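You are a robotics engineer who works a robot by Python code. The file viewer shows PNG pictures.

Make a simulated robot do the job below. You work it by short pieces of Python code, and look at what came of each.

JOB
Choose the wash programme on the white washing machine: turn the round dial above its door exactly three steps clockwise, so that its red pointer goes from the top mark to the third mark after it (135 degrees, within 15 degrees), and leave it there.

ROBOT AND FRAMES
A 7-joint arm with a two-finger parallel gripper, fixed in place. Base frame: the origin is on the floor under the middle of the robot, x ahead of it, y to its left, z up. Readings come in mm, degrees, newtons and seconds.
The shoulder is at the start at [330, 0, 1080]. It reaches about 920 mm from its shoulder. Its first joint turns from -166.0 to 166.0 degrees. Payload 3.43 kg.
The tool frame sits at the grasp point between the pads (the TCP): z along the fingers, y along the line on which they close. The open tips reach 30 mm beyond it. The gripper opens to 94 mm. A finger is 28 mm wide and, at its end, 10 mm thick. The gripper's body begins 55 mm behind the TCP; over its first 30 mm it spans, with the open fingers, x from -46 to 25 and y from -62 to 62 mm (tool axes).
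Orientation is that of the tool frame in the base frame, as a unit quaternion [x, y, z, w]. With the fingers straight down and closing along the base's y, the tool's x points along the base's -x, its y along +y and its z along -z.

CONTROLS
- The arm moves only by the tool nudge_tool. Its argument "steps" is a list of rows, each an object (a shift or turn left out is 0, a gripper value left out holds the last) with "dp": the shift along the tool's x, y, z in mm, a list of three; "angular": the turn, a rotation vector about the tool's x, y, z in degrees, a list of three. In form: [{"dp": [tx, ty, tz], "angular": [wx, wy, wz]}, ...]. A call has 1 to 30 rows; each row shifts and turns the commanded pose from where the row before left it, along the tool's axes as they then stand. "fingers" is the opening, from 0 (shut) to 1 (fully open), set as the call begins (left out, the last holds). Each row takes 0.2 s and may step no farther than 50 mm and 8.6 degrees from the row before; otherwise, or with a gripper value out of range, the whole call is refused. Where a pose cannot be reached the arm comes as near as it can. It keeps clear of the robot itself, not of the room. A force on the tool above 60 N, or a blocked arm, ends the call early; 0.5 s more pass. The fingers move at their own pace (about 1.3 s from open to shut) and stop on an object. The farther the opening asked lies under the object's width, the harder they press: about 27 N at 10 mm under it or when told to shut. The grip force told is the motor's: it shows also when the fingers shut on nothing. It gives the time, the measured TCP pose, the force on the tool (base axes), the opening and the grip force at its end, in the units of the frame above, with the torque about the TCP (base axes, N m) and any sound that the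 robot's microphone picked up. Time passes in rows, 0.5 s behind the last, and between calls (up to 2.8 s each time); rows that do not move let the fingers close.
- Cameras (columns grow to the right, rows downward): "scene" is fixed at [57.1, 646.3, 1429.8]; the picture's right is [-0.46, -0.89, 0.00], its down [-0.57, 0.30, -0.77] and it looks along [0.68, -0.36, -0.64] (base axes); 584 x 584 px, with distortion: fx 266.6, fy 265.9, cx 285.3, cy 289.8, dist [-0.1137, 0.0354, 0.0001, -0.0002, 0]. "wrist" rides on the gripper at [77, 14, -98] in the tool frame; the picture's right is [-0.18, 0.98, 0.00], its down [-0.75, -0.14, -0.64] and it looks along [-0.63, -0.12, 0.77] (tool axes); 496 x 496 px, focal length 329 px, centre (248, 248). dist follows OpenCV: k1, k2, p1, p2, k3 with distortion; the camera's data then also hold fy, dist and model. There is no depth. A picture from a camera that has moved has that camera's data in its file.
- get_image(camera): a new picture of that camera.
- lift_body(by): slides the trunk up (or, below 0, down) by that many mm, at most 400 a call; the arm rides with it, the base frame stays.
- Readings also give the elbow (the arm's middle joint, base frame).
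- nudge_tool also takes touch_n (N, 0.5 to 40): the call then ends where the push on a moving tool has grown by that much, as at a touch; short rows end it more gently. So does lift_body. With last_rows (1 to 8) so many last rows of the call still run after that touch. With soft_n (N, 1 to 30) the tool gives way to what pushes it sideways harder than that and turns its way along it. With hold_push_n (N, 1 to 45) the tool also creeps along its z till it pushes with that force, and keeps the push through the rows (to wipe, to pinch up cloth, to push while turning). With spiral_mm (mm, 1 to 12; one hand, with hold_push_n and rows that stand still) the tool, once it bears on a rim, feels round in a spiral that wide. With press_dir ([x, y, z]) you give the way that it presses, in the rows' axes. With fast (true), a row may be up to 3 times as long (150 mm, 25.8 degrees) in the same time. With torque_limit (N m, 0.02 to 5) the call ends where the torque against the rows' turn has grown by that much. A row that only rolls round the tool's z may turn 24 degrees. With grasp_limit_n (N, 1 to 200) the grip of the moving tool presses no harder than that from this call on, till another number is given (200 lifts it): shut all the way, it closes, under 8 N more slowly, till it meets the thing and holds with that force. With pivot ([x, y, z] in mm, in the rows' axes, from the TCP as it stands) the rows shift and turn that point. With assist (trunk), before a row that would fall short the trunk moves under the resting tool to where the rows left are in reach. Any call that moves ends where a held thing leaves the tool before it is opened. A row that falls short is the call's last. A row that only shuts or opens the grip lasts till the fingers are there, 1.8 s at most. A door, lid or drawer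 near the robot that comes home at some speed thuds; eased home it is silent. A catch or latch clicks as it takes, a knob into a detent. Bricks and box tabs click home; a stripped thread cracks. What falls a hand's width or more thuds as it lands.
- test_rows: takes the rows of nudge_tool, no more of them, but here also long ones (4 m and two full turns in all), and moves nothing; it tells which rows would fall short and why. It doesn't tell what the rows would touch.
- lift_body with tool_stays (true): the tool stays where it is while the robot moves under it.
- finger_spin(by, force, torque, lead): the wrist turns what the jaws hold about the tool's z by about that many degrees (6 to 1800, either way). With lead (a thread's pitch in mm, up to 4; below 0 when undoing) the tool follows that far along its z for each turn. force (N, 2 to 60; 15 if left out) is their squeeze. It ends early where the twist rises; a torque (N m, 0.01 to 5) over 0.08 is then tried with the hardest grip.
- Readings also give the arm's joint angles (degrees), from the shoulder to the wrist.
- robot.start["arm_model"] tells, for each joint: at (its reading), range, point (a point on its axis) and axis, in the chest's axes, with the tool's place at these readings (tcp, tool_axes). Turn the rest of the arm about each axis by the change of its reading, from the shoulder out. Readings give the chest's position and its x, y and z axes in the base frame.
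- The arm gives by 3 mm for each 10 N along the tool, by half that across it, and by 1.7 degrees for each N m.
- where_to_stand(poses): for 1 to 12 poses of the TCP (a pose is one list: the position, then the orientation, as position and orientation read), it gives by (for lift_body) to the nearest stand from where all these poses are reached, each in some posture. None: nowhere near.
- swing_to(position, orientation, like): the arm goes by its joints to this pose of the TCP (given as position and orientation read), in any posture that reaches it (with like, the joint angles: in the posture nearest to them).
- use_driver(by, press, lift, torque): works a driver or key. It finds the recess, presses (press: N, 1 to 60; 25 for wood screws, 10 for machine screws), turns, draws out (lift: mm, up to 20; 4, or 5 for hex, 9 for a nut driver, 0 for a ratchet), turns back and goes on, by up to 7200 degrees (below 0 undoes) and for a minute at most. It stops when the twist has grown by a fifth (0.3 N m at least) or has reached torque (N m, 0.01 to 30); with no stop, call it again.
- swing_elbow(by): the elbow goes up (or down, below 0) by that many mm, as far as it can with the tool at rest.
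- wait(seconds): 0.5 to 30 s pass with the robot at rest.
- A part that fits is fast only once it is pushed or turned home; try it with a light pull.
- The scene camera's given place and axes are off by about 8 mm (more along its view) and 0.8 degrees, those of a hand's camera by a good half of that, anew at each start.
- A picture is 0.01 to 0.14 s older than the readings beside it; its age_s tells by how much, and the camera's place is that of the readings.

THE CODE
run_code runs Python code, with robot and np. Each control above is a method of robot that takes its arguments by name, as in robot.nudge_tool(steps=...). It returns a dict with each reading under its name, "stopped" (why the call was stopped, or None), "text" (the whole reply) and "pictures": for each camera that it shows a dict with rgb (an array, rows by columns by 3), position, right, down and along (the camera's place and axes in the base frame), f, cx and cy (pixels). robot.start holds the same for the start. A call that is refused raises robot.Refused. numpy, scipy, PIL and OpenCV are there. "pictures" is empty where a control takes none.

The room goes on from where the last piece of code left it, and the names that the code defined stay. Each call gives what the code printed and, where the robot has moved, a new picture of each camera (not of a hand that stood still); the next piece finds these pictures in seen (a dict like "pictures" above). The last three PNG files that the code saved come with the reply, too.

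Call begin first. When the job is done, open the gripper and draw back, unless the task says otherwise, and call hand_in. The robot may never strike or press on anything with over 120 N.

Request:
begin()

```text
The code runs in /workdir/runs/start0.
time: 0.0
position: [307.6, 451.4, 1011.1]
orientation: [0.0, 1.0, 0.0, 0.0]
contact_force: [0.2, 0.0, -0.7]
ft_torque: [0.01, 0.02, -0.02]
grip_width: 94.1
gripper_force: 0.1
joint angles: [-139.3, 87.2, 65.0, 96.8, -90.2, -115.2, 43.0]
elbow: [71.6, 267.6, 1076.9]
trunk travel left (down, up): [-275.0, 335.0]
chest position: [330.4, 0.8, 1079.6]
chest axes: [[1.0, -0.0004, 0.0], [0.0004, 1.0, -0.0002], [0.0, 0.0002, 1.0]]
at 0 s; pictures: scene, wrist
```

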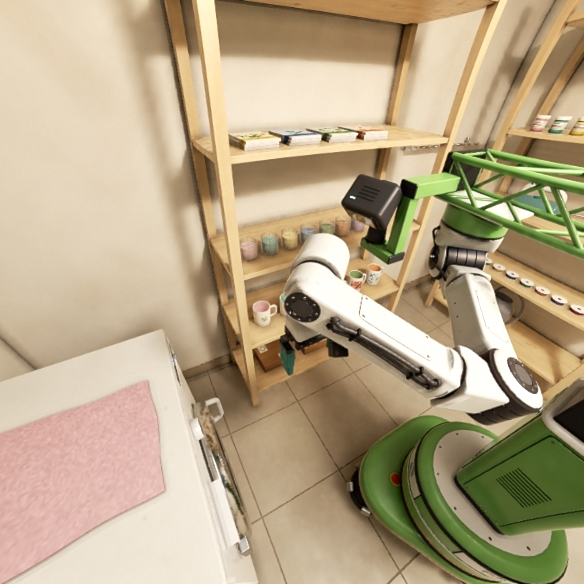

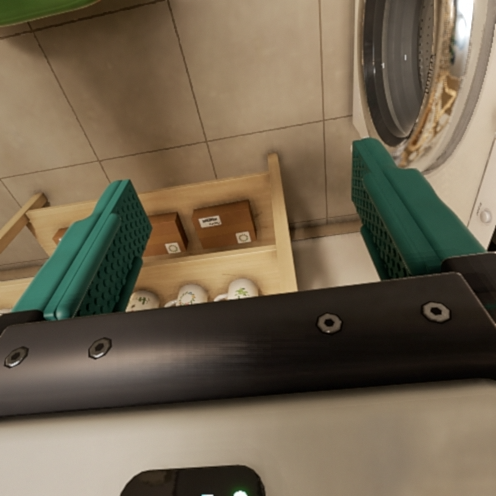

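```python
import numpy as np, cv2
from PIL import Image
from scipy.spatial.transform import Rotation as R
print({k:v for k,v in robot.start.items() if k!='pictures'})
for k,p in robot.start['pictures'].items():
    print(k,{a:b for a,b in p.items() if a!='rgb'})
s=robot.start['pictures']['scene']['rgb']
Image.fromarray(s[300:584,60:344]).resize((1136,1136),Image.LANCZOS).save('a.png')
Image.fromarray(robot.start['pictures']['wrist']['rgb']).resize((992,992),Image.LANCZOS).save('b.png')
```

```text
{'stopped': None, 'text': 'time: 0.0\nposition: [307.6, 451.4, 1011.1]\norientation: [0.0, 1.0, 0.0, 0.0]\ncontact_force: [0.2, 0.0, -0.7]\nft_torque: [0.01, 0.02, -0.02]\ngrip_width: 94.1\ngripper_force: 0.1\njoint angles: [-139.3, 87.2, 65.0, 96.8, -90.2, -115.2, 43.0]\nelbow: [71.6, 267.6, 1076.9]\ntrunk travel left (down, up): [-275.0, 335.0]\nchest position: [330.4, 0.8, 1079.6]\nchest axes: [[1.0, -0.0004, 0.0], [0.0004, 1.0, -0.0002], [0.0, 0.0002, 1.0]]', 'time': 0.0, 'position': [307.6, 451.4, 1011.1], 'orientation': [0.0, 1.0, 0.0, 0.0], 'contact_force': [0.2, 0.0, -0.7], 'ft_torque': [0.01, 0.02, -0.02], 'grip_width': 94.1, 'gripper_force': 0.1, 'joint angles': [-139.3, 87.2, 65.0, 96.8, -90.2, -115.2, 43.0], 'elbow': [71.6, 267.6, 1076.9], 'trunk travel left (down, up)': [-275.0, 335.0], 'chest position': [330.4, 0.8, 1079.6], 'chest axes': [[1.0, -0.0004, 0.0], [0.0004, 1.0, -0.0002], [0.0, 0.0002, 1.0]], 'arm_model': {'at': [-139.25, 87.23, 65.01, 96.85, -90.16, -115.17, 42.97], 'range': [[-164.0, 164.0], [-66.0, 124.0], [-147.0, 147.0], [2.0, 147.0], [-164.0, 164.0], [-115.0, 115.0], [-172.0, 172.0]], 'point': [[0.0, -0.2, 100.2], [0.0, -0.2, 0.2], [-84.3, 72.4, -5.2], [-259.1, 268.0, -1.9], [-215.0, 360.4, 43.0], [-22.8, 451.2, 138.0], [-22.8, 451.2, 68.0]], 'axis':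 [[0.0, 0.0002, -1.0], [0.6527, 0.7576, 0.0001], [-0.7567, 0.652, -0.0483], [0.309, 0.2916, -0.9052], [0.6622, 0.6172, 0.4249], [0.6817, -0.7316, 0.0002], [-0.0002, -0.0004, -1.0]], 'slides': [False, False, False, False, False, False, False], 'tcp': [-22.9, 451.1, -67.0], 'tool_axes': [[-1.0, -0.0002, 0.0002], [-0.0002, 1.0, -0.0004], [-0.0002, -0.0004, -1.0]]}}
scene {'position': array([  57.1,  646.3, 1429.8]), 'right': array([-0.4646, -0.8855,  0.    ]), 'down': array([-0.5664,  0.2972, -0.7687]), 'along': array([ 0.6807, -0.3571, -0.6396]), 'f': 266.6, 'cx': 285.3, 'cy': 289.8, 'fy': 265.9, 'dist': array([-1.137e-01,  3.540e-02,  1.000e-04, -2.000e-04,  0.000e+00]), 'model': 'radial', 'age_s': 0.035}
wrist {'position': array([ 231.2,  465.9, 1110.4]), 'right': array([ 1.839e-01,  9.830e-01, -5.000e-04]), 'down': array([ 0.7535, -0.1407,  0.6421]), 'along': array([ 0.6311, -0.1185, -0.7665]), 'f': 328.6, 'cx': 248.0, 'cy': 248.0, 'age_s': 0.015}
at 0 s; pictures: a.png, b.png
```

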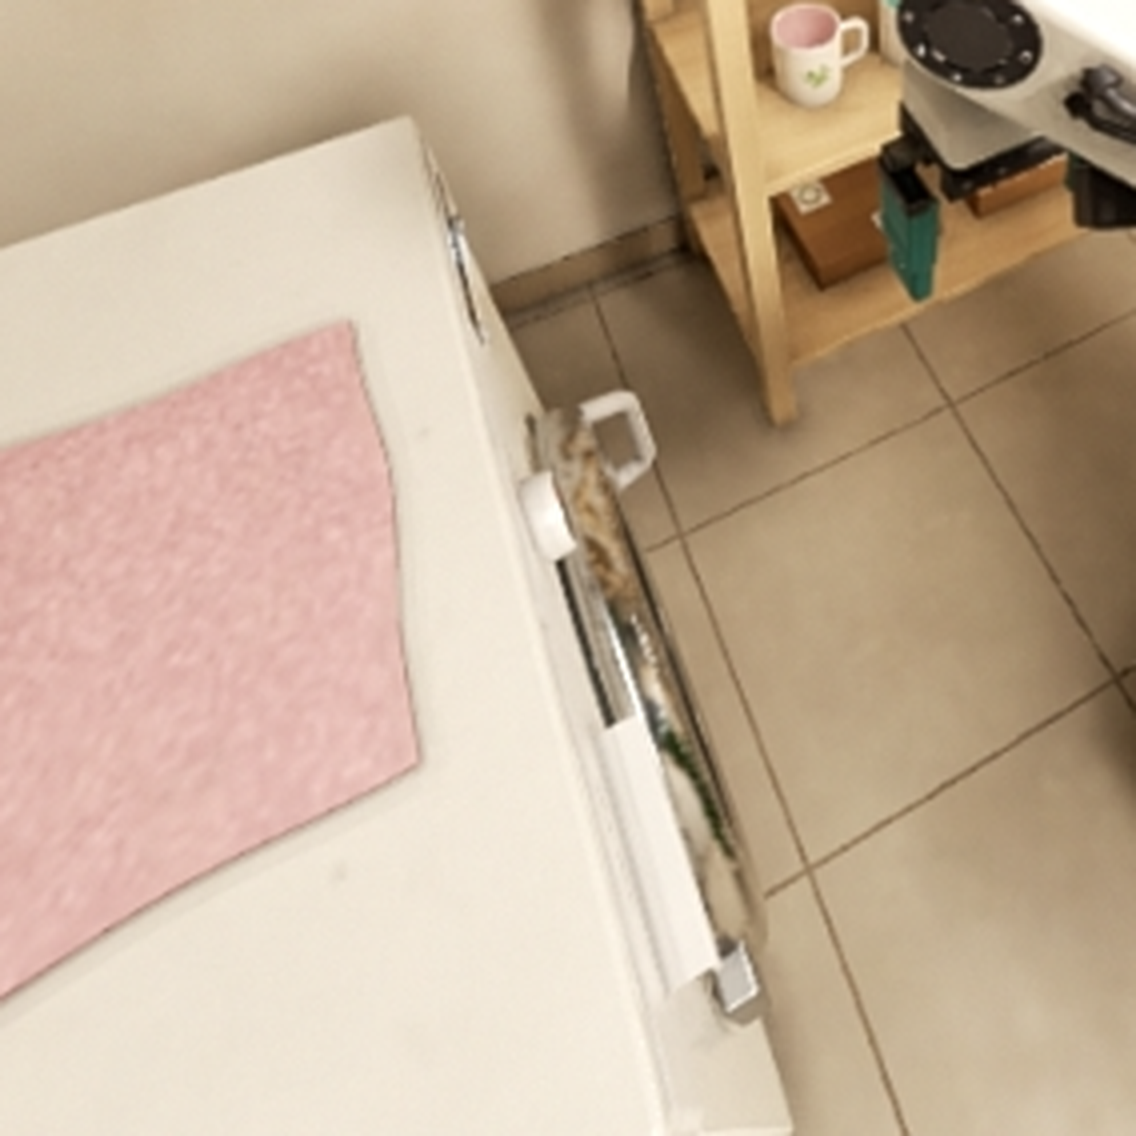

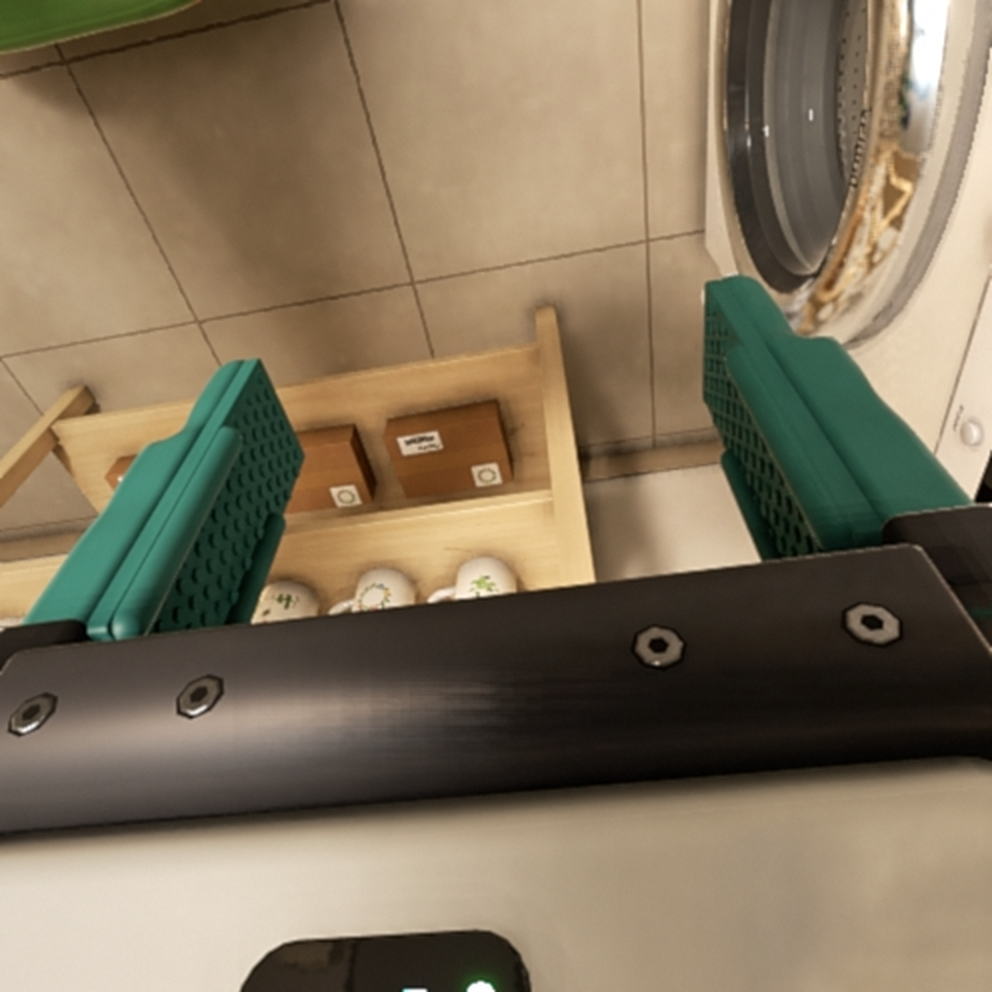

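```python
def ray(p,u,v):
    if 'dist' in p:
        K=np.array([[p['f'],0,p['cx']],[0,p.get('fy',p['f']),p['cy']],[0,0,1]])
        x,y=cv2.undistortPoints(np.array([[[u,v]]],float),K,np.array(p['dist']))[0,0]
    else:
        x,y=(u-p['cx'])/p['f'],(v-p['cy'])/p['f']
    d=np.array(p['along'])+x*np.array(p['right'])+y*np.array(p['down'])
    return np.array(p['position'],float),d/np.linalg.norm(d)
def onplane(p,u,v,ax,val):
    o,d=ray(p,u,v); return o+d*(val-o[ax])/d[ax]
def proj(p,X):
    X=np.array(X,float)-p['position']
    c=np.array([X@p['right'],X@p['down'],X@p['along']])
    if 'dist' in p:
        K=np.array([[p['f'],0,p['cx']],[0,p.get('fy',p['f']),p['cy']],[0,0,1]])
        return cv2.projectPoints(c[None],np.zeros(3),np.zeros(3),K,np.array(p['dist']))[0][0,0]
    return np.array([p['cx']+p['f']*c[0]/c[2],p['cy']+p['f']*c[1]/c[2]])
def tri(rs):
    A=np.zeros((3,3));b=np.zeros(3)
    for o,d in rs:
        M=np.eye(3)-np.outer(d,d);A+=M;b+=M@o
    X=np.linalg.solve(A,b)
    return X,[round(float(np.linalg.norm(np.cross(X-o,d))),2) for o,d in rs]
S0=robot.start['pictures']['scene'];W0=robot.start['pictures']['wrist']
np.set_printoptions(precision=2,suppress=True)
for z in (850,900):
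  for n,(u,v) in dict(corner=(162,330),edge=(225,584),dial=(197,429),cloth=(148,380),cloth2=(164,491)).items():
    print(z,n,onplane(S0,u,v,2,z))
print('floor',onplane(S0,256,405,2,0),onplane(W0,272,153,2,0))
print('washer base',onplane(W0,353,125,2,0),onplane(W0,353,20,2,0))
print('wall base',onplane(S0,185,380,2,0),onplane(S0,231,362,2,0))
print(robot.start['arm_model'])
```

```text
850 corner [678.53 729.9  850.  ]
850 edge [ 96.47 728.95 850.  ]
850 dial [348.29 707.   850.  ]
850 cloth [521.39 788.33 850.  ]
850 cloth2 [261.21 792.88 850.  ]
900 corner [624.94 722.69 900.  ]
900 edge [ 93.07 721.83 900.  ]
900 dial [323.17 701.76 900.  ]
900 cloth [481.35 776.08 900.  ]
900 cloth2 [243.61 780.24 900.  ]
floor [760.2  462.55   0.  ] [728.8  458.87   0.  ]
washer base [680.89 739.66   0.  ] [384.22 734.51   0.  ]
wall base [1101.02  786.97    0.  ] [1100.04  490.58   -0.  ]
{'at': [-139.25, 87.23, 65.01, 96.85, -90.16, -115.17, 42.97], 'range': [[-164.0, 164.0], [-66.0, 124.0], [-147.0, 147.0], [2.0, 147.0], [-164.0, 164.0], [-115.0, 115.0], [-172.0, 172.0]], 'point': [[0.0, -0.2, 100.2], [0.0, -0.2, 0.2], [-84.3, 72.4, -5.2], [-259.1, 268.0, -1.9], [-215.0, 360.4, 43.0], [-22.8, 451.2, 138.0], [-22.8, 451.2, 68.0]], 'axis': [[0.0, 0.0002, -1.0], [0.6527, 0.7576, 0.0001], [-0.7567, 0.652, -0.0483], [0.309, 0.2916, -0.9052], [0.6622, 0.6172, 0.4249], [0.6817, -0.7316, 0.0002], [-0.0002, -0.0004, -1.0]], 'slides': [False, False, False, False, False, False, False], 'tcp': [-22.9, 451.1, -67.0], 'tool_axes': [[-1.0, -0.0002, 0.0002], [-0.0002, 1.0, -0.0004], [-0.0002, -0.0004, -1.0]]}
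at 0 s; pictures: none, as the robot has not moved
```

```python
AM=robot.start['arm_model']
def fk(q,chest=np.array([330.4,0.8,1079.6])):
    T=np.eye(4);pts=[]
    for i in range(7):
        p=np.array(AM['point'][i]);a=np.array(AM['axis'][i]);a=a/np.linalg.norm(a)
        pts.append((T@np.r_[p,1])[:3]+chest)
        Rm=R.from_rotvec(a*np.radians(q[i]-AM['at'][i])).as_matrix()
        Ti=np.eye(4);Ti[:3,:3]=Rm;Ti[:3,3]=p-Rm@p
        T=T@Ti
    pos=(T@np.r_[AM['tcp'],1])[:3]+chest
    return pos,T[:3,:3]@np.array(AM['tool_axes']).T,np.array(pts)
R0=R.from_matrix(np.array([[0,0,1],[1,0,0],[0,1,0]],float).T)
print(R0.as_quat(),R0.as_matrix())
cur=robot.start
def rows_to(pos,Rt,frm=None,mm=30,deg=6,n=None):
    frm=frm or cur
    p0=np.array(frm['position'],float);Rs=R.from_quat(frm['orientation'])
    rv=(Rs.inv()*Rt).as_rotvec();dp=np.array(pos,float)-p0
    n=n or int(max(1,np.ceil(np.linalg.norm(dp)/mm),np.ceil(np.degrees(np.linalg.norm(rv))/deg)))
    out=[];Rc=Rs
    for i in range(n):
        out.append(dict(dp=[float(x) for x in Rc.inv().apply(dp/n)],angular=[float(x) for x in np.degrees(rv/n)]))
        Rc=Rc*R.from_rotvec(rv/n)
    return out
for roll in (0,-45,-90,90,180):
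    Rt=R0*R.from_euler('z',roll,degrees=True)
    print(roll,robot.test_rows(steps=rows_to([380,560,800],Rt,mm=45,deg=8))['text'])
print(robot.where_to_stand(poses=[[380,y,795]+list((R0*R.from_euler('z',r,degrees=True)).as_quat()) for y in (560,715) for r in (-60,0,70,135)])['text'])
from scipy.optimize import least_squares
rng=np.array(AM['range'])
def ik(pos,Rt,q0,chest=np.array([330.4,0.8,1079.6]),w=0.02):
    def f(q):
        p,Rm,_=fk(q,chest)
        return np.r_[p-pos,np.degrees((R.from_matrix(Rm).inv()*Rt).as_rotvec())*5,w*(q-q0)]
    r=least_squares(f,np.clip(q0,rng[:,0]+1,rng[:,1]-1),bounds=(rng[:,0],rng[:,1]))
    return r.x,np.linalg.norm(r.fun[:6])
for y in (560,715):
  for i in range(8):
    q0=np.array(AM['at']) if i==0 else np.random.uniform(rng[:,0],rng[:,1])*0.7
    q,e=ik(np.array([380,y,795]),R0,q0)
    print(y,q.round(0),round(e,1),fk(q)[2][3].round())
```

```text
[ 0.5  0.5  0.5 -0.5] [[0. 1. 0.]
 [0. 0. 1.]
 [1. 0. 0.]]
0 every row is in reach
-45 every row is in reach
-90 every row is in reach
90 every row is in reach
180 every row is in reach
by: -100.0
560 [-115.   94.  138.  116.   16.  -95.   46.] 0.0 [ 196.  348. 1080.]
560 [ -74.    0.   -1.  103. -131.   20.  -48.] 0.1 [340.  37. 709.]
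560 [-73.  47.  -5.   2. 164. -68.  16.] 214.6 [412. 284. 852.]
560 [  5.  -9. -90. 115.  11. -26. 161.] 0.0 [276.  43. 713.]
560 [-130.    0.   55.  103. -131.   20.  -47.] 0.1 [340.  37. 709.]
560 [ 29. -53. -74. 119.  36. -62.  97.] 0.0 [ 96. 173. 847.]
560 [ 164.    0.  121.  103. -131.   20.  -47.] 0.0 [340.  37. 709.]
560 [  -3.   26. -107.  102.  -56.  -23. -100.] 0.0 [484.  45. 743.]
715 [-114.   88.  127.   85.   17.  -68.   49.] 0.0 [ 210.  352. 1042.]
715 [  50.  -49. -101.   88.   33.  -41.  101.] 0.0 [174. 242. 842.]
715 [ 52. -64. -84.  88.  31. -52.  82.] 0.0 [154. 283. 911.]
715 [-100.   96.  147.   82.    6.  -72.   31.] 0.0 [ 283.  370. 1087.]
715 [-60.  27. -40.  69. -68.  -7. -94.] 0.1 [406. 182. 763.]
715 [ -54.   29.  -37.   77. -163.   11.    0.] 0.0 [434. 180. 770.]
715 [-44.  39. -74.  69. -71. -19. -70.] 0.0 [481. 195. 800.]
715 [-100.   24.   12.   82.    4.  -15.  172.] 0.1 [307. 183. 755.]
at 0 s; pictures: scene, wrist
```

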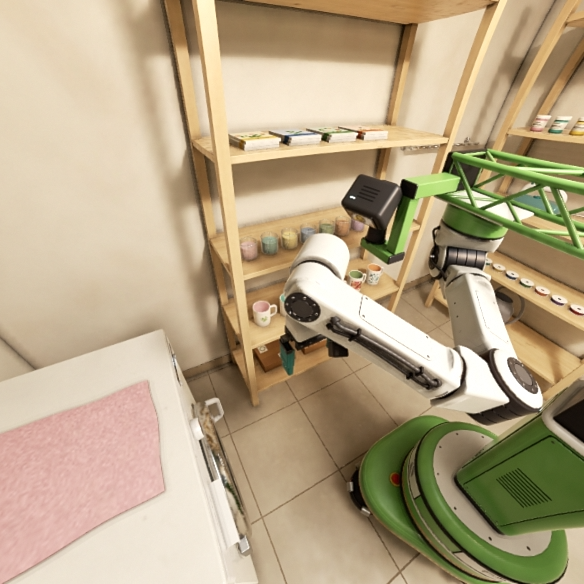

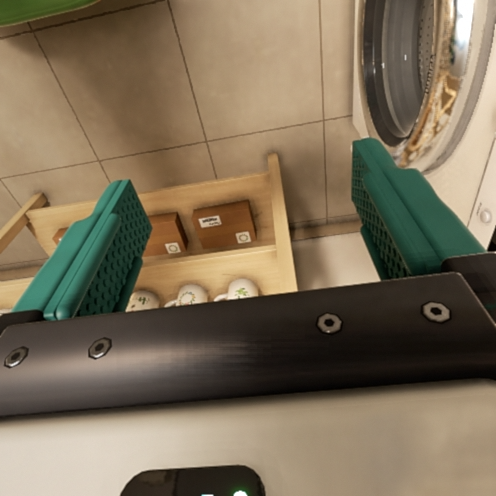

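```python
def show(r):
    for k in ('stopped','position','orientation','contact_force','ft_torque','grip_width','gripper_force','joint angles','elbow'):
        print(k,r.get(k))
    extra=[l for l in r['text'].split('\n') if l.split(':')[0] not in ('position','orientation','contact_force','ft_torque','grip_width','gripper_force','joint angles','elbow','chest axes')]
    print(' | '.join(extra))
def go(pos,Rt,mm=25,deg=5,**kw):
    global cur
    rows=rows_to(pos,Rt,mm=mm,deg=deg)
    while rows:
        cur=robot.nudge_tool(steps=rows[:30],**kw);rows=rows[30:]
        if cur['stopped']:break
    return cur
show(go([380,550,820],R0))
```

```text
stopped None
position [379.7, 550.2, 822.0]
orientation [0.501, 0.499, 0.501, -0.5]
contact_force [-1.1, 0.0, 0.2]
ft_torque [0.03, 0.0, -0.03]
grip_width 94.1
gripper_force 0.0
joint angles [-122.7, 95.3, 129.1, 122.6, 16.4, -93.2, 54.6]
elbow [152.9, 327.1, 1073.6]
time: 5.3 | joints allow a turn about the tool's z of: [130.0, -300.0] | trunk travel left (down, up): [-275.0, 335.0] | chest position: [329.9, -1.1, 1063.9]
at 5 s; pictures: scene, wrist
```

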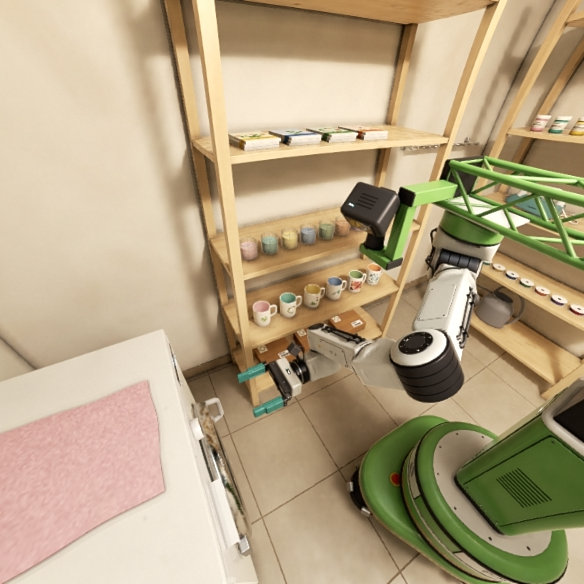

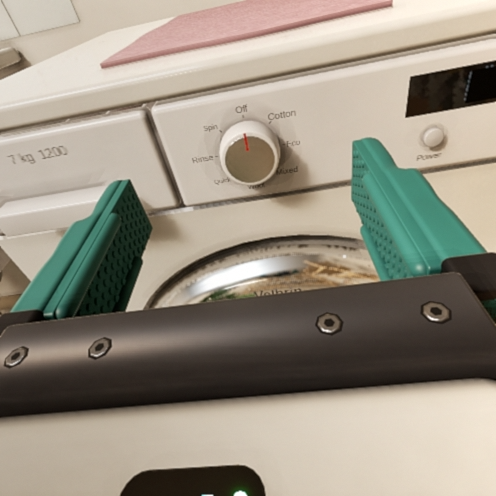

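```python
def crop(p,u,v,h,name,k=None):
    k=k or int(900/(2*h))
    im=Image.fromarray(p['rgb']).crop((u-h,v-h,u+h,v+h)).resize((2*h*k,2*h*k),Image.BICUBIC);im.save(name);print(name,'origin',u-h,v-h,'scale',k)
W1=seen['wrist'];S1=seen['scene']
crop(W1,250,152,60,'a.png',8)
print(tri([ray(W1,250,157),ray(S1,201,429)]))
show(go([380,600,760],R0))
W2=cur['pictures']['wrist']
```

```text
a.png origin 190 92 scale 8
(array([374.32, 704.57, 787.77]), [0.96, 0.96])
stopped None
position [380.7, 599.3, 757.2]
orientation [0.499, 0.5, 0.5, -0.5]
contact_force [-0.1, 0.9, 0.0]
ft_torque [0.05, 0.01, 0.0]
grip_width 94.1
gripper_force 0.0
joint angles [-120.9, 86.1, 130.0, 107.4, 22.2, -85.2, 53.5]
elbow [167.7, 329.8, 1012.7]
time: 6.6 | joints allow a turn about the tool's z of: [130.0, -350.0] | trunk travel left (down, up): [-268.0, 342.0] | chest position: [329.9, -1.0, 1064.0]
Traceback (most recent call last):
  File "code5", line 9, in <module>
    W2=cur['pictures']['wrist']
       ~~~~~~~~~~~~~~~^^^^^^^^^
KeyError: 'wrist'
at 7 s; pictures: scene, wrist, a.png
```

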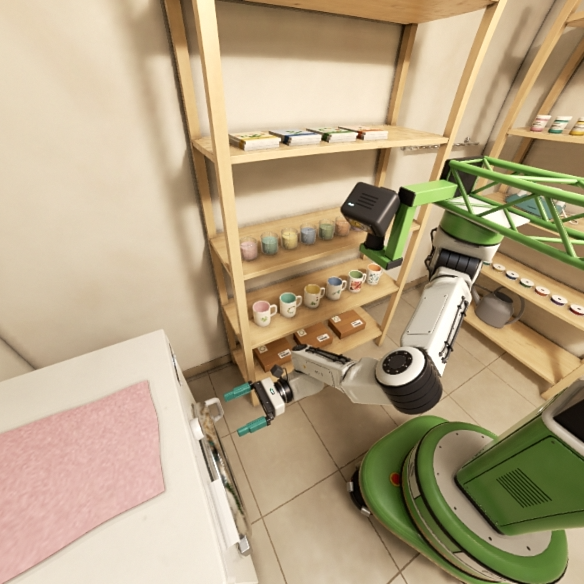

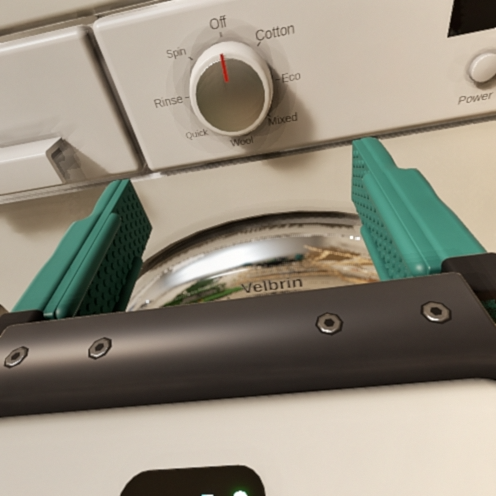

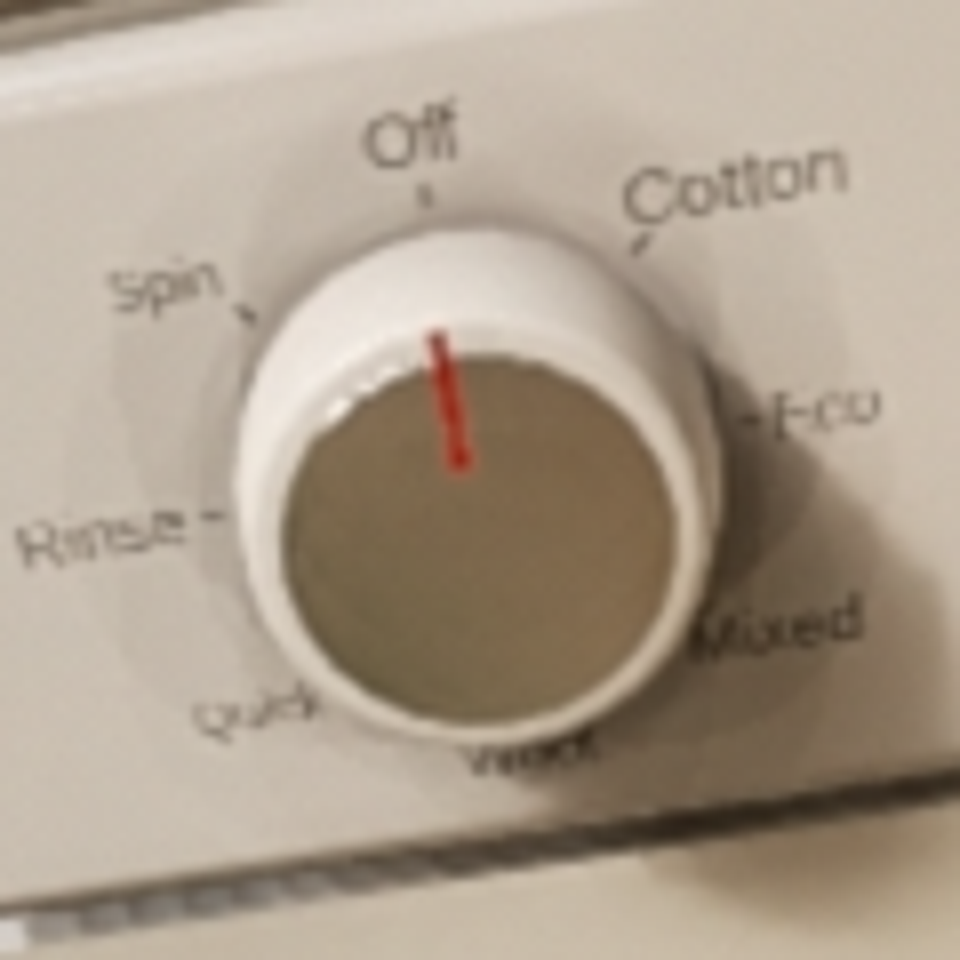

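```python
W2=seen['wrist']
crop(W2,230,88,75,'a.png',6)
print({a:b for a,b in W2.items() if a!='rgb'})
Rs=R.from_euler('z',25,degrees=True)*R0
show(go([440,620,780],Rs))
W3=robot.get_image(camera='wrist')['pictures']['wrist']
u,v=proj(W3,[374,705,788]).astype(int)
crop(W3,u,v,75,'b.png',6)
```

```text
a.png origin 155 13 scale 6
{'position': array([394.5, 499.4, 835.2]), 'right': array([ 0.98,  0.  , -0.18]), 'down': array([-0.14, -0.64, -0.76]), 'along': array([-0.12,  0.77, -0.63]), 'f': 328.6, 'cx': 248.0, 'cy': 248.0, 'age_s': 0.015}
stopped None
position [439.2, 620.0, 782.0]
orientation [0.381, 0.597, 0.379, -0.596]
contact_force [0.5, 0.5, -0.2]
ft_torque [0.02, 0.02, -0.01]
grip_width 94.1
gripper_force 0.0
joint angles [-106.3, 79.3, 114.2, 91.3, 6.2, -103.5, 65.9]
elbow [259.5, 355.8, 979.3]
time: 8.2 | joints allow a turn about the tool's z of: [80.0, -290.0] | trunk travel left (down, up): [-268.0, 342.0] | chest position: [329.9, -1.0, 1064.0]
b.png origin 135 58 scale 6
at 8 s; pictures: scene, wrist, a.png, b.png
```

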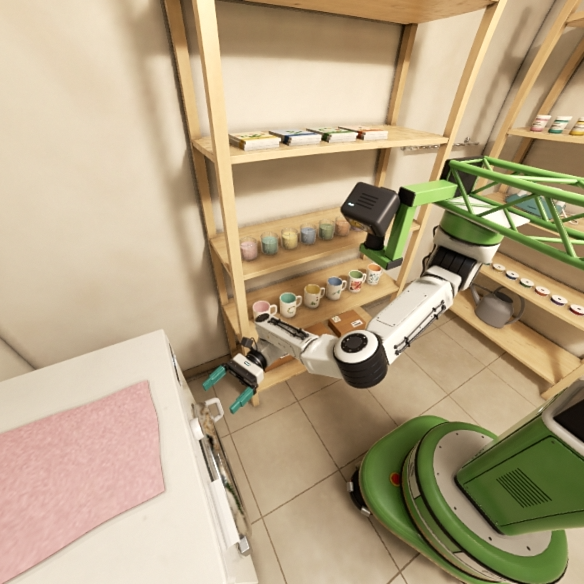

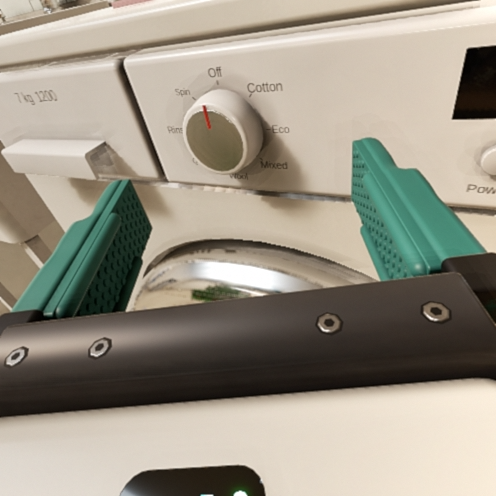

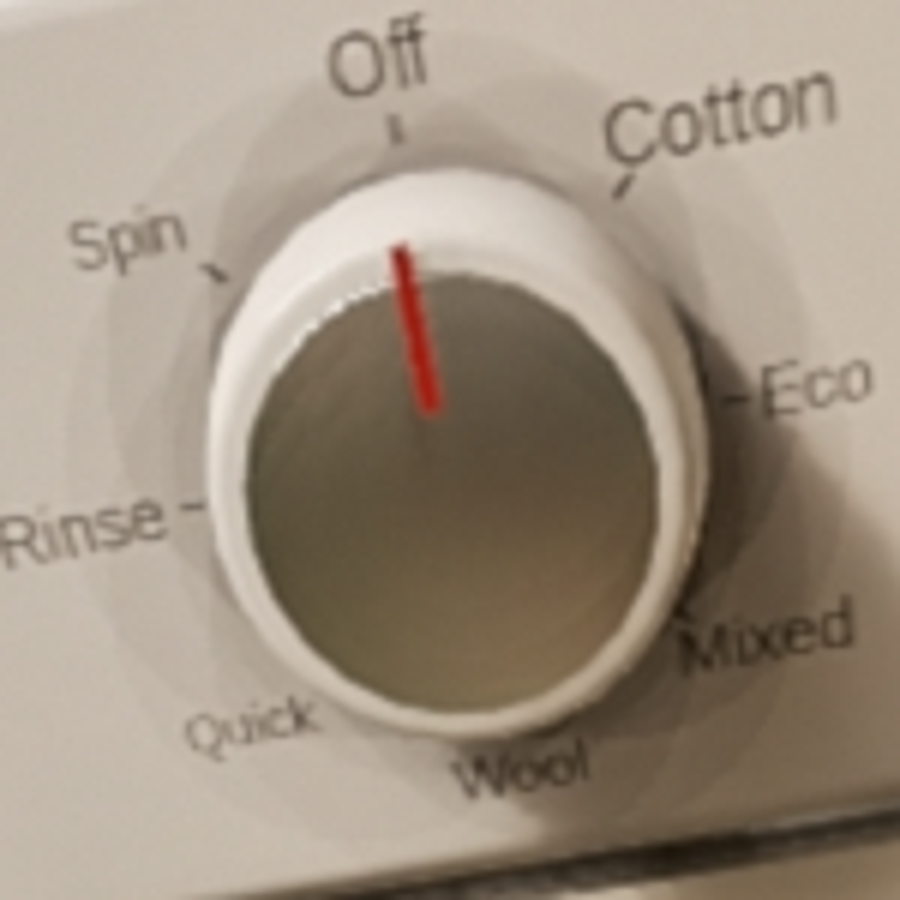

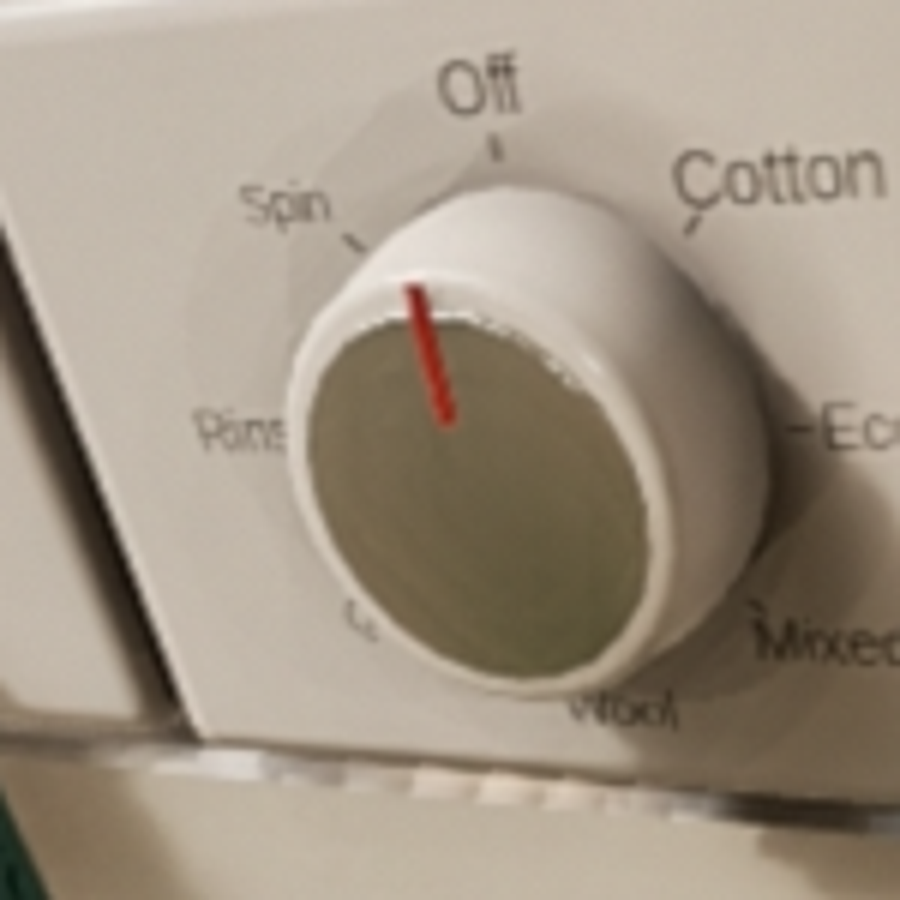

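```python
F={1:dict(o=(190,92),k=8,p=W1,f=dict(out=(435,331),inn=(461,472),off=(424,196),cot=(641,245),eco=(750,420),rin=(212,517),spin=(246,314))),
   2:dict(o=(155,13),k=6,p=W2,f=dict(out=(398,245),inn=(432,414),off=(395,130),cot=(624,186),eco=(735,398),rin=(193,507),spin=(215,273),mix=(685,612))),
   3:dict(o=(135,58),k=6,p=W3,f=dict(out=(413,285),inn=(448,425),off=(495,147),cot=(692,225),eco=(800,429),spin=(353,242),mix=(757,607)))}
def fray(i,n):
    e=F[i];x,y=e['f'][n];return ray(e['p'],e['o'][0]+x/e['k'],e['o'][1]+y/e['k'])
for n in F[2]['f']:
    print(n,*tri([fray(i,n) for i in F if n in F[i]['f']]))
Rs=R.from_euler('z',-25,degrees=True)*R0*R.from_euler('z',-60,degrees=True)
show(go([335,620,790],Rs))
W4=robot.get_image(camera='wrist')['pictures']['wrist']
u,v=proj(W4,[374,705,788]).astype(int)
crop(W4,u,v,75,'b.png',6)
```

```text
out [372.98 707.7  804.89] [1.15, 0.88, 0.66]
inn [372.89 707.41 790.52] [1.01, 0.94, 0.41]
off [372.9  728.37 811.43] [1.0, 0.88, 0.52]
cot [394.21 727.9  802.66] [0.99, 0.86, 0.49]
eco [402.93 727.81 781.61] [1.12, 0.62, 0.74]
rin [341.43 736.61 779.05] [0.54, 0.54]
spin [351.97 728.34 802.9 ] [1.0, 0.93, 0.48]
mix [395.18 725.36 761.22] [0.03, 0.03]
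stopped None
position [334.2, 621.6, 789.9]
orientation [0.326, 0.63, 0.704, -0.032]
contact_force [-0.1, -0.6, 0.0]
ft_torque [0.01, 0.0, -0.02]
grip_width 94.1
gripper_force 0.0
joint angles [-149.8, 72.3, 111.8, 106.4, 48.5, -31.4, 1.6]
elbow [46.3, 205.1, 946.6]
time: 12.0 | joints allow a turn about the tool's z of: [200.0, -310.0] | trunk travel left (down, up): [-268.0, 342.0] | chest position: [329.4, 1.9, 1070.9]
b.png origin 170 69 scale 6
at 12 s; pictures: scene, wrist, b.png
```

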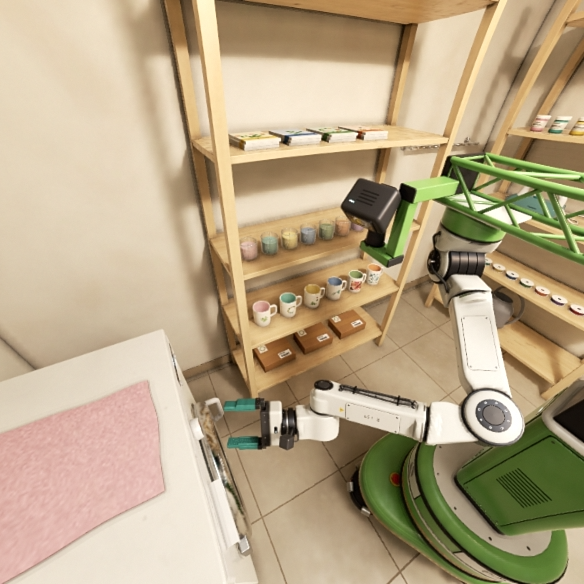

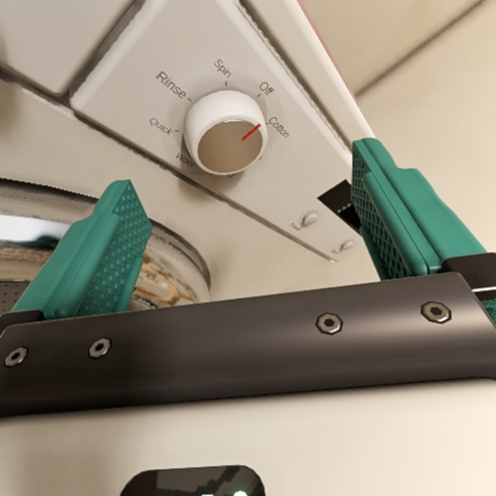

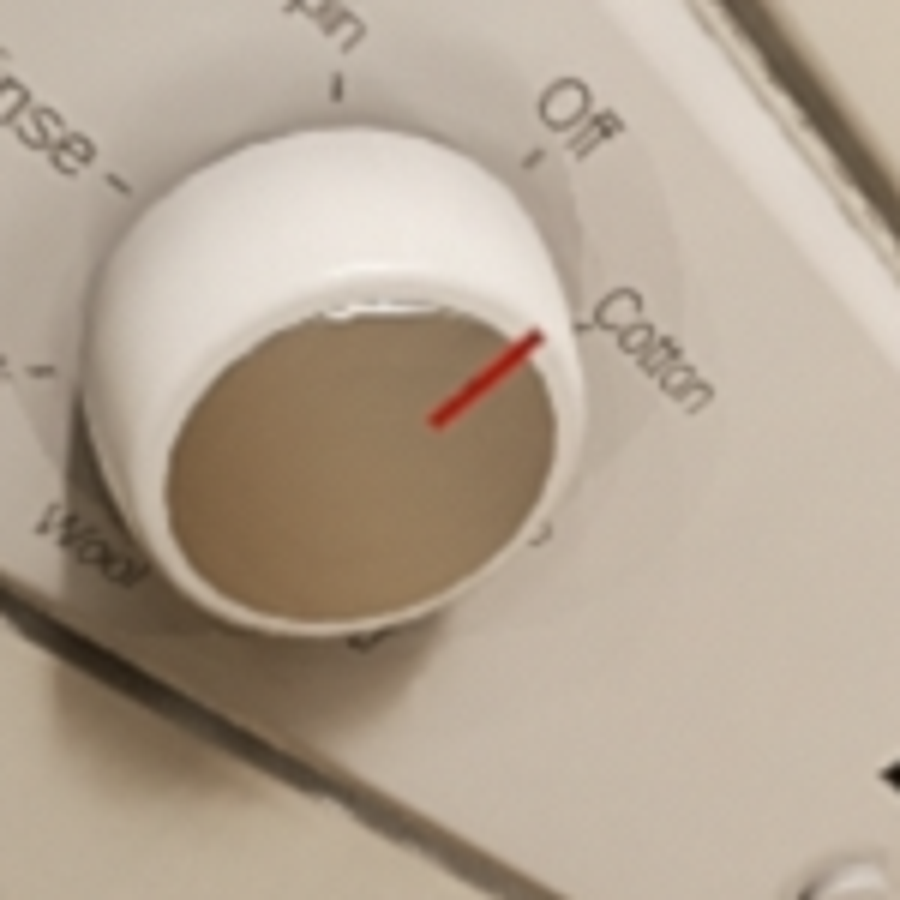

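```python
F[4]=dict(o=(170,69),k=6,p=W4,f=dict(out=(541,333),inn=(432,425),off=(534,158),spin=(337,87),rin=(119,184),qui=(41,372)))
for n in F[2]['f']:
    print(n,*tri([fray(i,n) for i in F if n in F[i]['f']]))
def Rr(a):return R0*R.from_euler('z',a,degrees=True)
show(go([373,645,782],Rr(-70)))
robot.wait(seconds=0.5)
W5=robot.get_image(camera='wrist')['pictures']['wrist']
u,v=proj(W5,[373,712,782]).astype(int)
crop(W5,u,v,75,'a.png',6)
show(go([373,645,782],Rr(65),deg=8))
robot.wait(seconds=0.5)
W6=robot.get_image(camera='wrist')['pictures']['wrist']
u,v=proj(W6,[373,712,782]).astype(int)
crop(W6,u,v,75,'b.png',6)
```

```text
out [372.55 708.86 803.82] [1.63, 1.17, 0.7, 2.18]
inn [372.41 708.67 789.43] [1.34, 1.19, 0.73, 1.9]
off [372.54 729.5  810.46] [1.43, 1.15, 0.67, 2.1]
cot [394.21 727.9  802.66] [0.99, 0.86, 0.49]
eco [402.93 727.81 781.61] [1.12, 0.62, 0.74]
rin [342.72 730.08 780.19] [1.54, 0.85, 1.9]
spin [351.47 729.47 801.82] [1.51, 1.11, 0.78, 2.27]
mix [395.18 725.36 761.22] [0.03, 0.03]
stopped None
position [373.4, 641.8, 782.0]
orientation [0.122, 0.693, 0.7, -0.12]
contact_force [0.6, -0.5, 0.1]
ft_torque [0.0, -0.02, 0.03]
grip_width 94.1
gripper_force 0.0
joint angles [-137.6, 61.9, 103.5, 102.2, 34.4, -59.7, 12.7]
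elbow [119.6, 244.4, 896.7]
time: 14.4 | joints allow a turn about the tool's z of: [210.0, -360.0] | trunk travel left (down, up): [-275.0, 335.0] | chest position: [330.8, 0.3, 1080.3]
a.png origin 169 85 scale 6
stopped None
position [372.4, 647.7, 783.5]
orientation [0.691, 0.151, 0.15, -0.691]
contact_force [0.5, 0.6, 0.4]
ft_torque [0.01, 0.01, -0.01]
grip_width 94.1
gripper_force 0.0
joint angles [-119.2, 87.2, 128.6, 98.9, 20.2, -77.5, 117.0]
elbow [177.4, 338.6, 1042.3]
time: 18.9 | joints allow a turn about the tool's z of: [70.0, -360.0] | trunk travel left (down, up): [-275.0, 335.0] | chest position: [331.5, 0.2, 1081.5]
b.png origin 173 88 scale 6
at 19 s; pictures: scene, wrist, a.png, b.png
```

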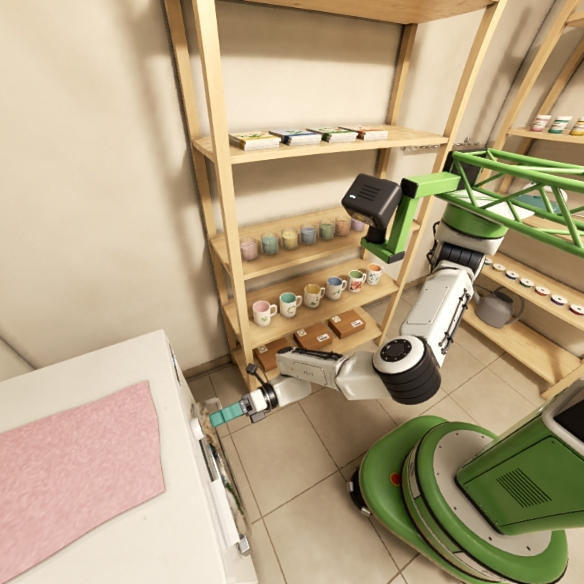

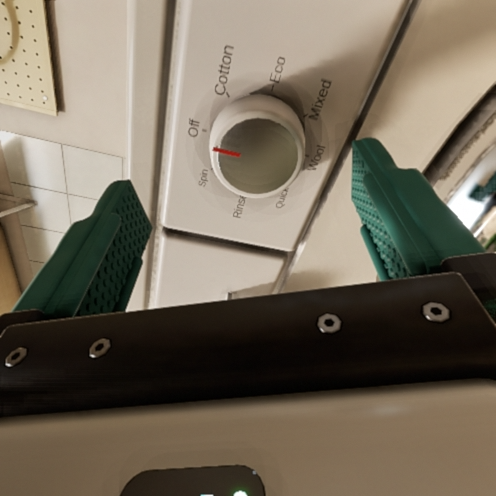

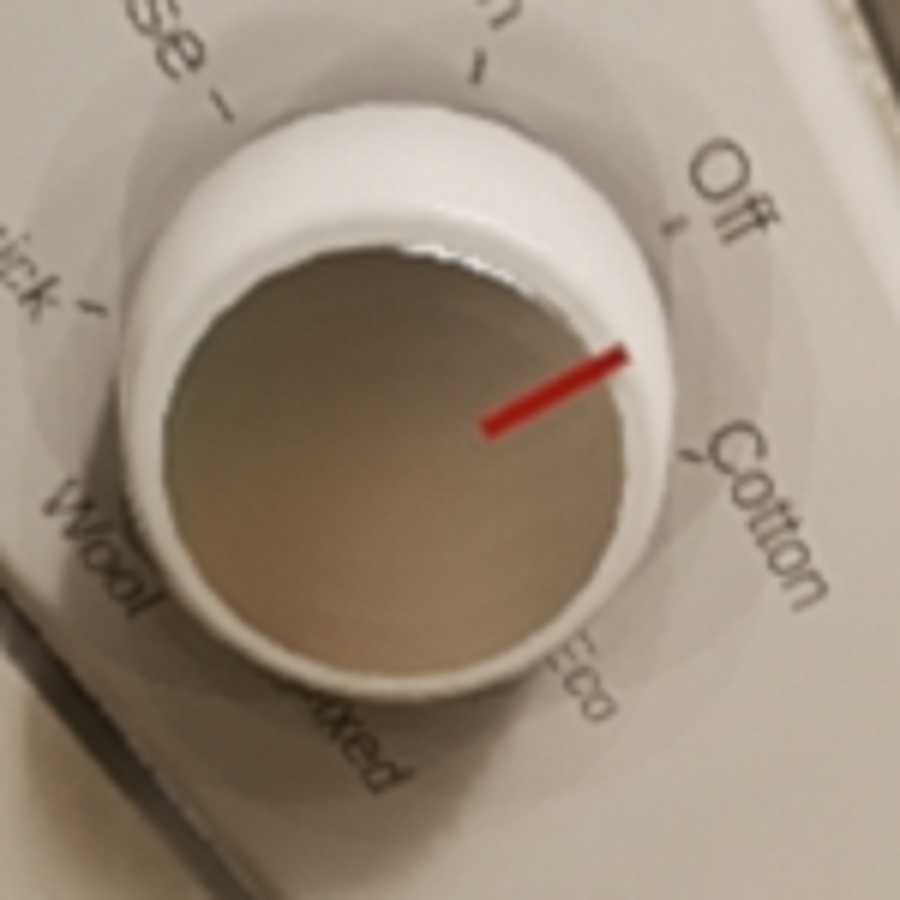

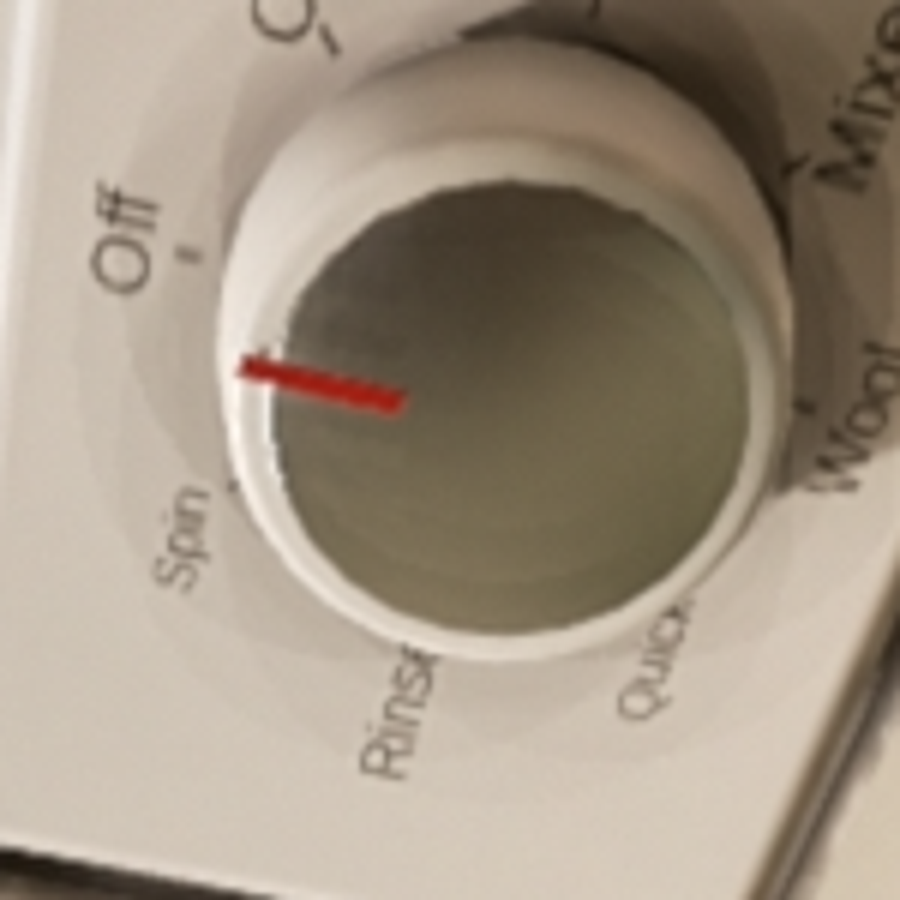

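```python
F[5]=dict(o=(169,85),k=6,p=W5,f=dict(out=(626,352),inn=(483,431),off=(673,225),spin=(479,68),rin=(222,107),qui=(91,307),cot=(691,457)))
F[6]=dict(o=(173,88),k=6,p=W6,f=dict(out=(240,365),inn=(406,404),off=(189,255),cot=(329,41),mix=(797,165),wool=(806,406)))
ang=dict(off=0,cot=45,eco=90,mix=135,wool=180,qui=225,rin=270,spin=315)
def model(x):
    C=x[:3];Rd=R.from_euler('zx',x[3:5],degrees=True)
    P={n:C+Rd.apply([x[5]*np.sin(np.radians(a)),0,x[5]*np.cos(np.radians(a))]) for n,a in ang.items()}
    P['out']=C+Rd.apply([0,-x[6],x[7]]);P['inn']=C+Rd.apply([0,-x[6],x[8]])
    return P
def corr(p,c):
    M=np.array([p['right'],p['down'],p['along']]).T
    M2=M@R.from_rotvec(np.radians(c[3:6])).as_matrix()
    q=dict(p);q['position']=p['position']+M@c[:3];q['right'],q['down'],q['along']=M2.T
    return q
def res(x):
    P=model(x);r=[]
    for j,(i,e) in enumerate(F.items()):
        q=corr(e['p'],x[9:15]);q['position']=q['position']+x[15+3*j:18+3*j]
        for n,(a,b) in e['f'].items():
            r+=list((proj(q,P[n])-[e['o'][0]+a/e['k'],e['o'][1]+b/e['k']])/0.3)
    return np.r_[r,x[9:12]/3,x[12:15]/0.4,x[15:]/0.4]
x0=np.r_[373,729,781,0,0,30,21,23,8,np.zeros(6+3*len(F))]
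s=least_squares(res,x0);X=s.x
print(X[:9],X[9:15],X[15:].reshape(-1,3),np.sqrt(np.mean(s.fun**2)))
print(np.sqrt(np.diag(np.linalg.inv(s.jac.T@s.jac)))[:15])
r=robot.wait(seconds=0.5);show(r)
print(W5['position'],W6['position'])
```

```text
[374.75 724.81 776.56  -0.27  -0.18  29.98  20.6   23.39   9.05] [ 0.43  3.68 -1.12 -0.55  0.3   0.03] [[ 1.23 -0.05 -0.51]
 [ 0.25 -0.13 -0.03]
 [-0.25 -0.1  -0.02]
 [-0.38  0.13 -0.13]
 [-0.39  0.18  0.03]
 [-0.45 -0.03  0.66]] 0.6945664792479253
[0.27 0.75 0.26 0.2  0.22 0.21 0.22 0.21 0.14 0.62 0.96 1.56 0.17 0.14
 0.1 ]
stopped None
position [372.5, 647.7, 783.4]
orientation [0.691, 0.151, 0.151, -0.69]
contact_force [0.5, -0.6, 0.8]
ft_torque [0.0, -0.01, -0.02]
grip_width 94.1
gripper_force 0.0
joint angles [-119.2, 87.1, 128.6, 98.8, 20.2, -77.5, 116.9]
elbow [177.4, 338.6, 1042.3]
time: 19.9 | mean force: [-0.28, -0.23, -0.43] | trunk travel left (down, up): [-275.0, 335.0] | chest position: [331.5, 0.2, 1081.5]
[305.8 543.8 821.9] [448.6 548.9 801.2]
at 20 s; pictures: scene, wrist
```

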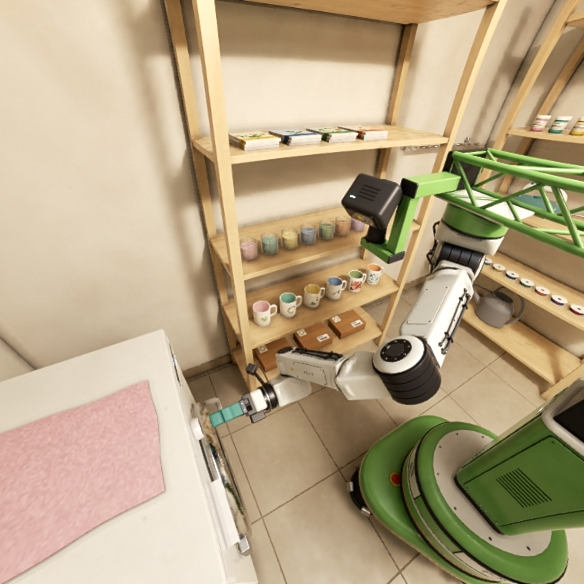

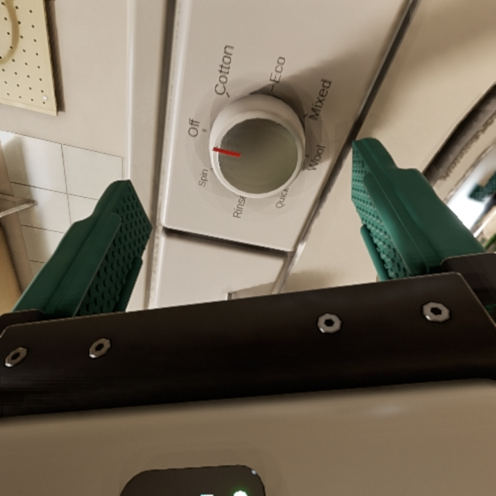

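```python
cc=X[9:15]
w1,w2,w3=corr(W1,cc),corr(W2,cc),corr(W3,cc)
print('handle top back',tri([ray(w2,62,137),ray(w3,105,142)]))
print('handle front top',tri([ray(w2,45,152),ray(w3,85,153)]))
print('power',tri([ray(w1,433,137),ray(w2,486,68)]))
print('door top on panel plane',onplane(w2,270,214,1,725),onplane(w1,270,237,1,725))
print('panel lower edge',onplane(w2,245,160,1,725))
C=np.array([374.8,724.8,776.6])
show(go([C[0],655,C[2]],Rr(-75),deg=8,fingers=0.78))
for i in range(2):
    cur=robot.wait(seconds=0.5)
    go([C[0],655,C[2]],Rr(-75))
show(cur)
print((Rr(-75).inv()*R.from_quat(cur['orientation'])).as_rotvec(degrees=True))
```

```text
handle top back (array([249.61, 724.91, 766.61]), [0.34, 0.34])
handle front top (array([245.68, 704.75, 765.72]), [0.26, 0.26])
power (array([529.51, 720.59, 761.72]), [1.11, 1.11])
door top on panel plane [385.51 725.   674.88] [377.61 725.   677.18]
panel lower edge [373.8  725.   726.38]
stopped None
position [376.1, 653.7, 775.6]
orientation [0.089, 0.702, 0.701, -0.092]
contact_force [-0.2, 0.6, 0.2]
ft_torque [-0.03, 0.0, 0.06]
grip_width 72.8
gripper_force 0.0
joint angles [-139.7, 49.0, 91.8, 99.4, 36.6, -48.9, 21.1]
elbow [140.1, 210.9, 838.5]
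time: 23.9 | joints allow a turn about the tool's z of: [210.0, -360.0] | trunk travel left (down, up): [-275.0, 335.0] | chest position: [331.5, 0.2, 1081.5]
stopped None
position [374.8, 655.2, 776.7]
orientation [0.091, 0.701, 0.702, -0.092]
contact_force [-0.4, -0.2, 0.1]
ft_torque [0.02, 0.0, -0.01]
grip_width 72.8
gripper_force 0.0
joint angles [-139.7, 49.2, 91.8, 99.2, 36.4, -48.8, 21.2]
elbow [141.2, 209.8, 838.6]
time: 25.8 | joints allow a turn about the tool's z of: [210.0, -360.0] | trunk travel left (down, up): [-275.0, 335.0] | chest position: [331.5, 0.2, 1081.5]
[-0.07  0.09 -0.14]
at 26 s; pictures: scene, wrist
```

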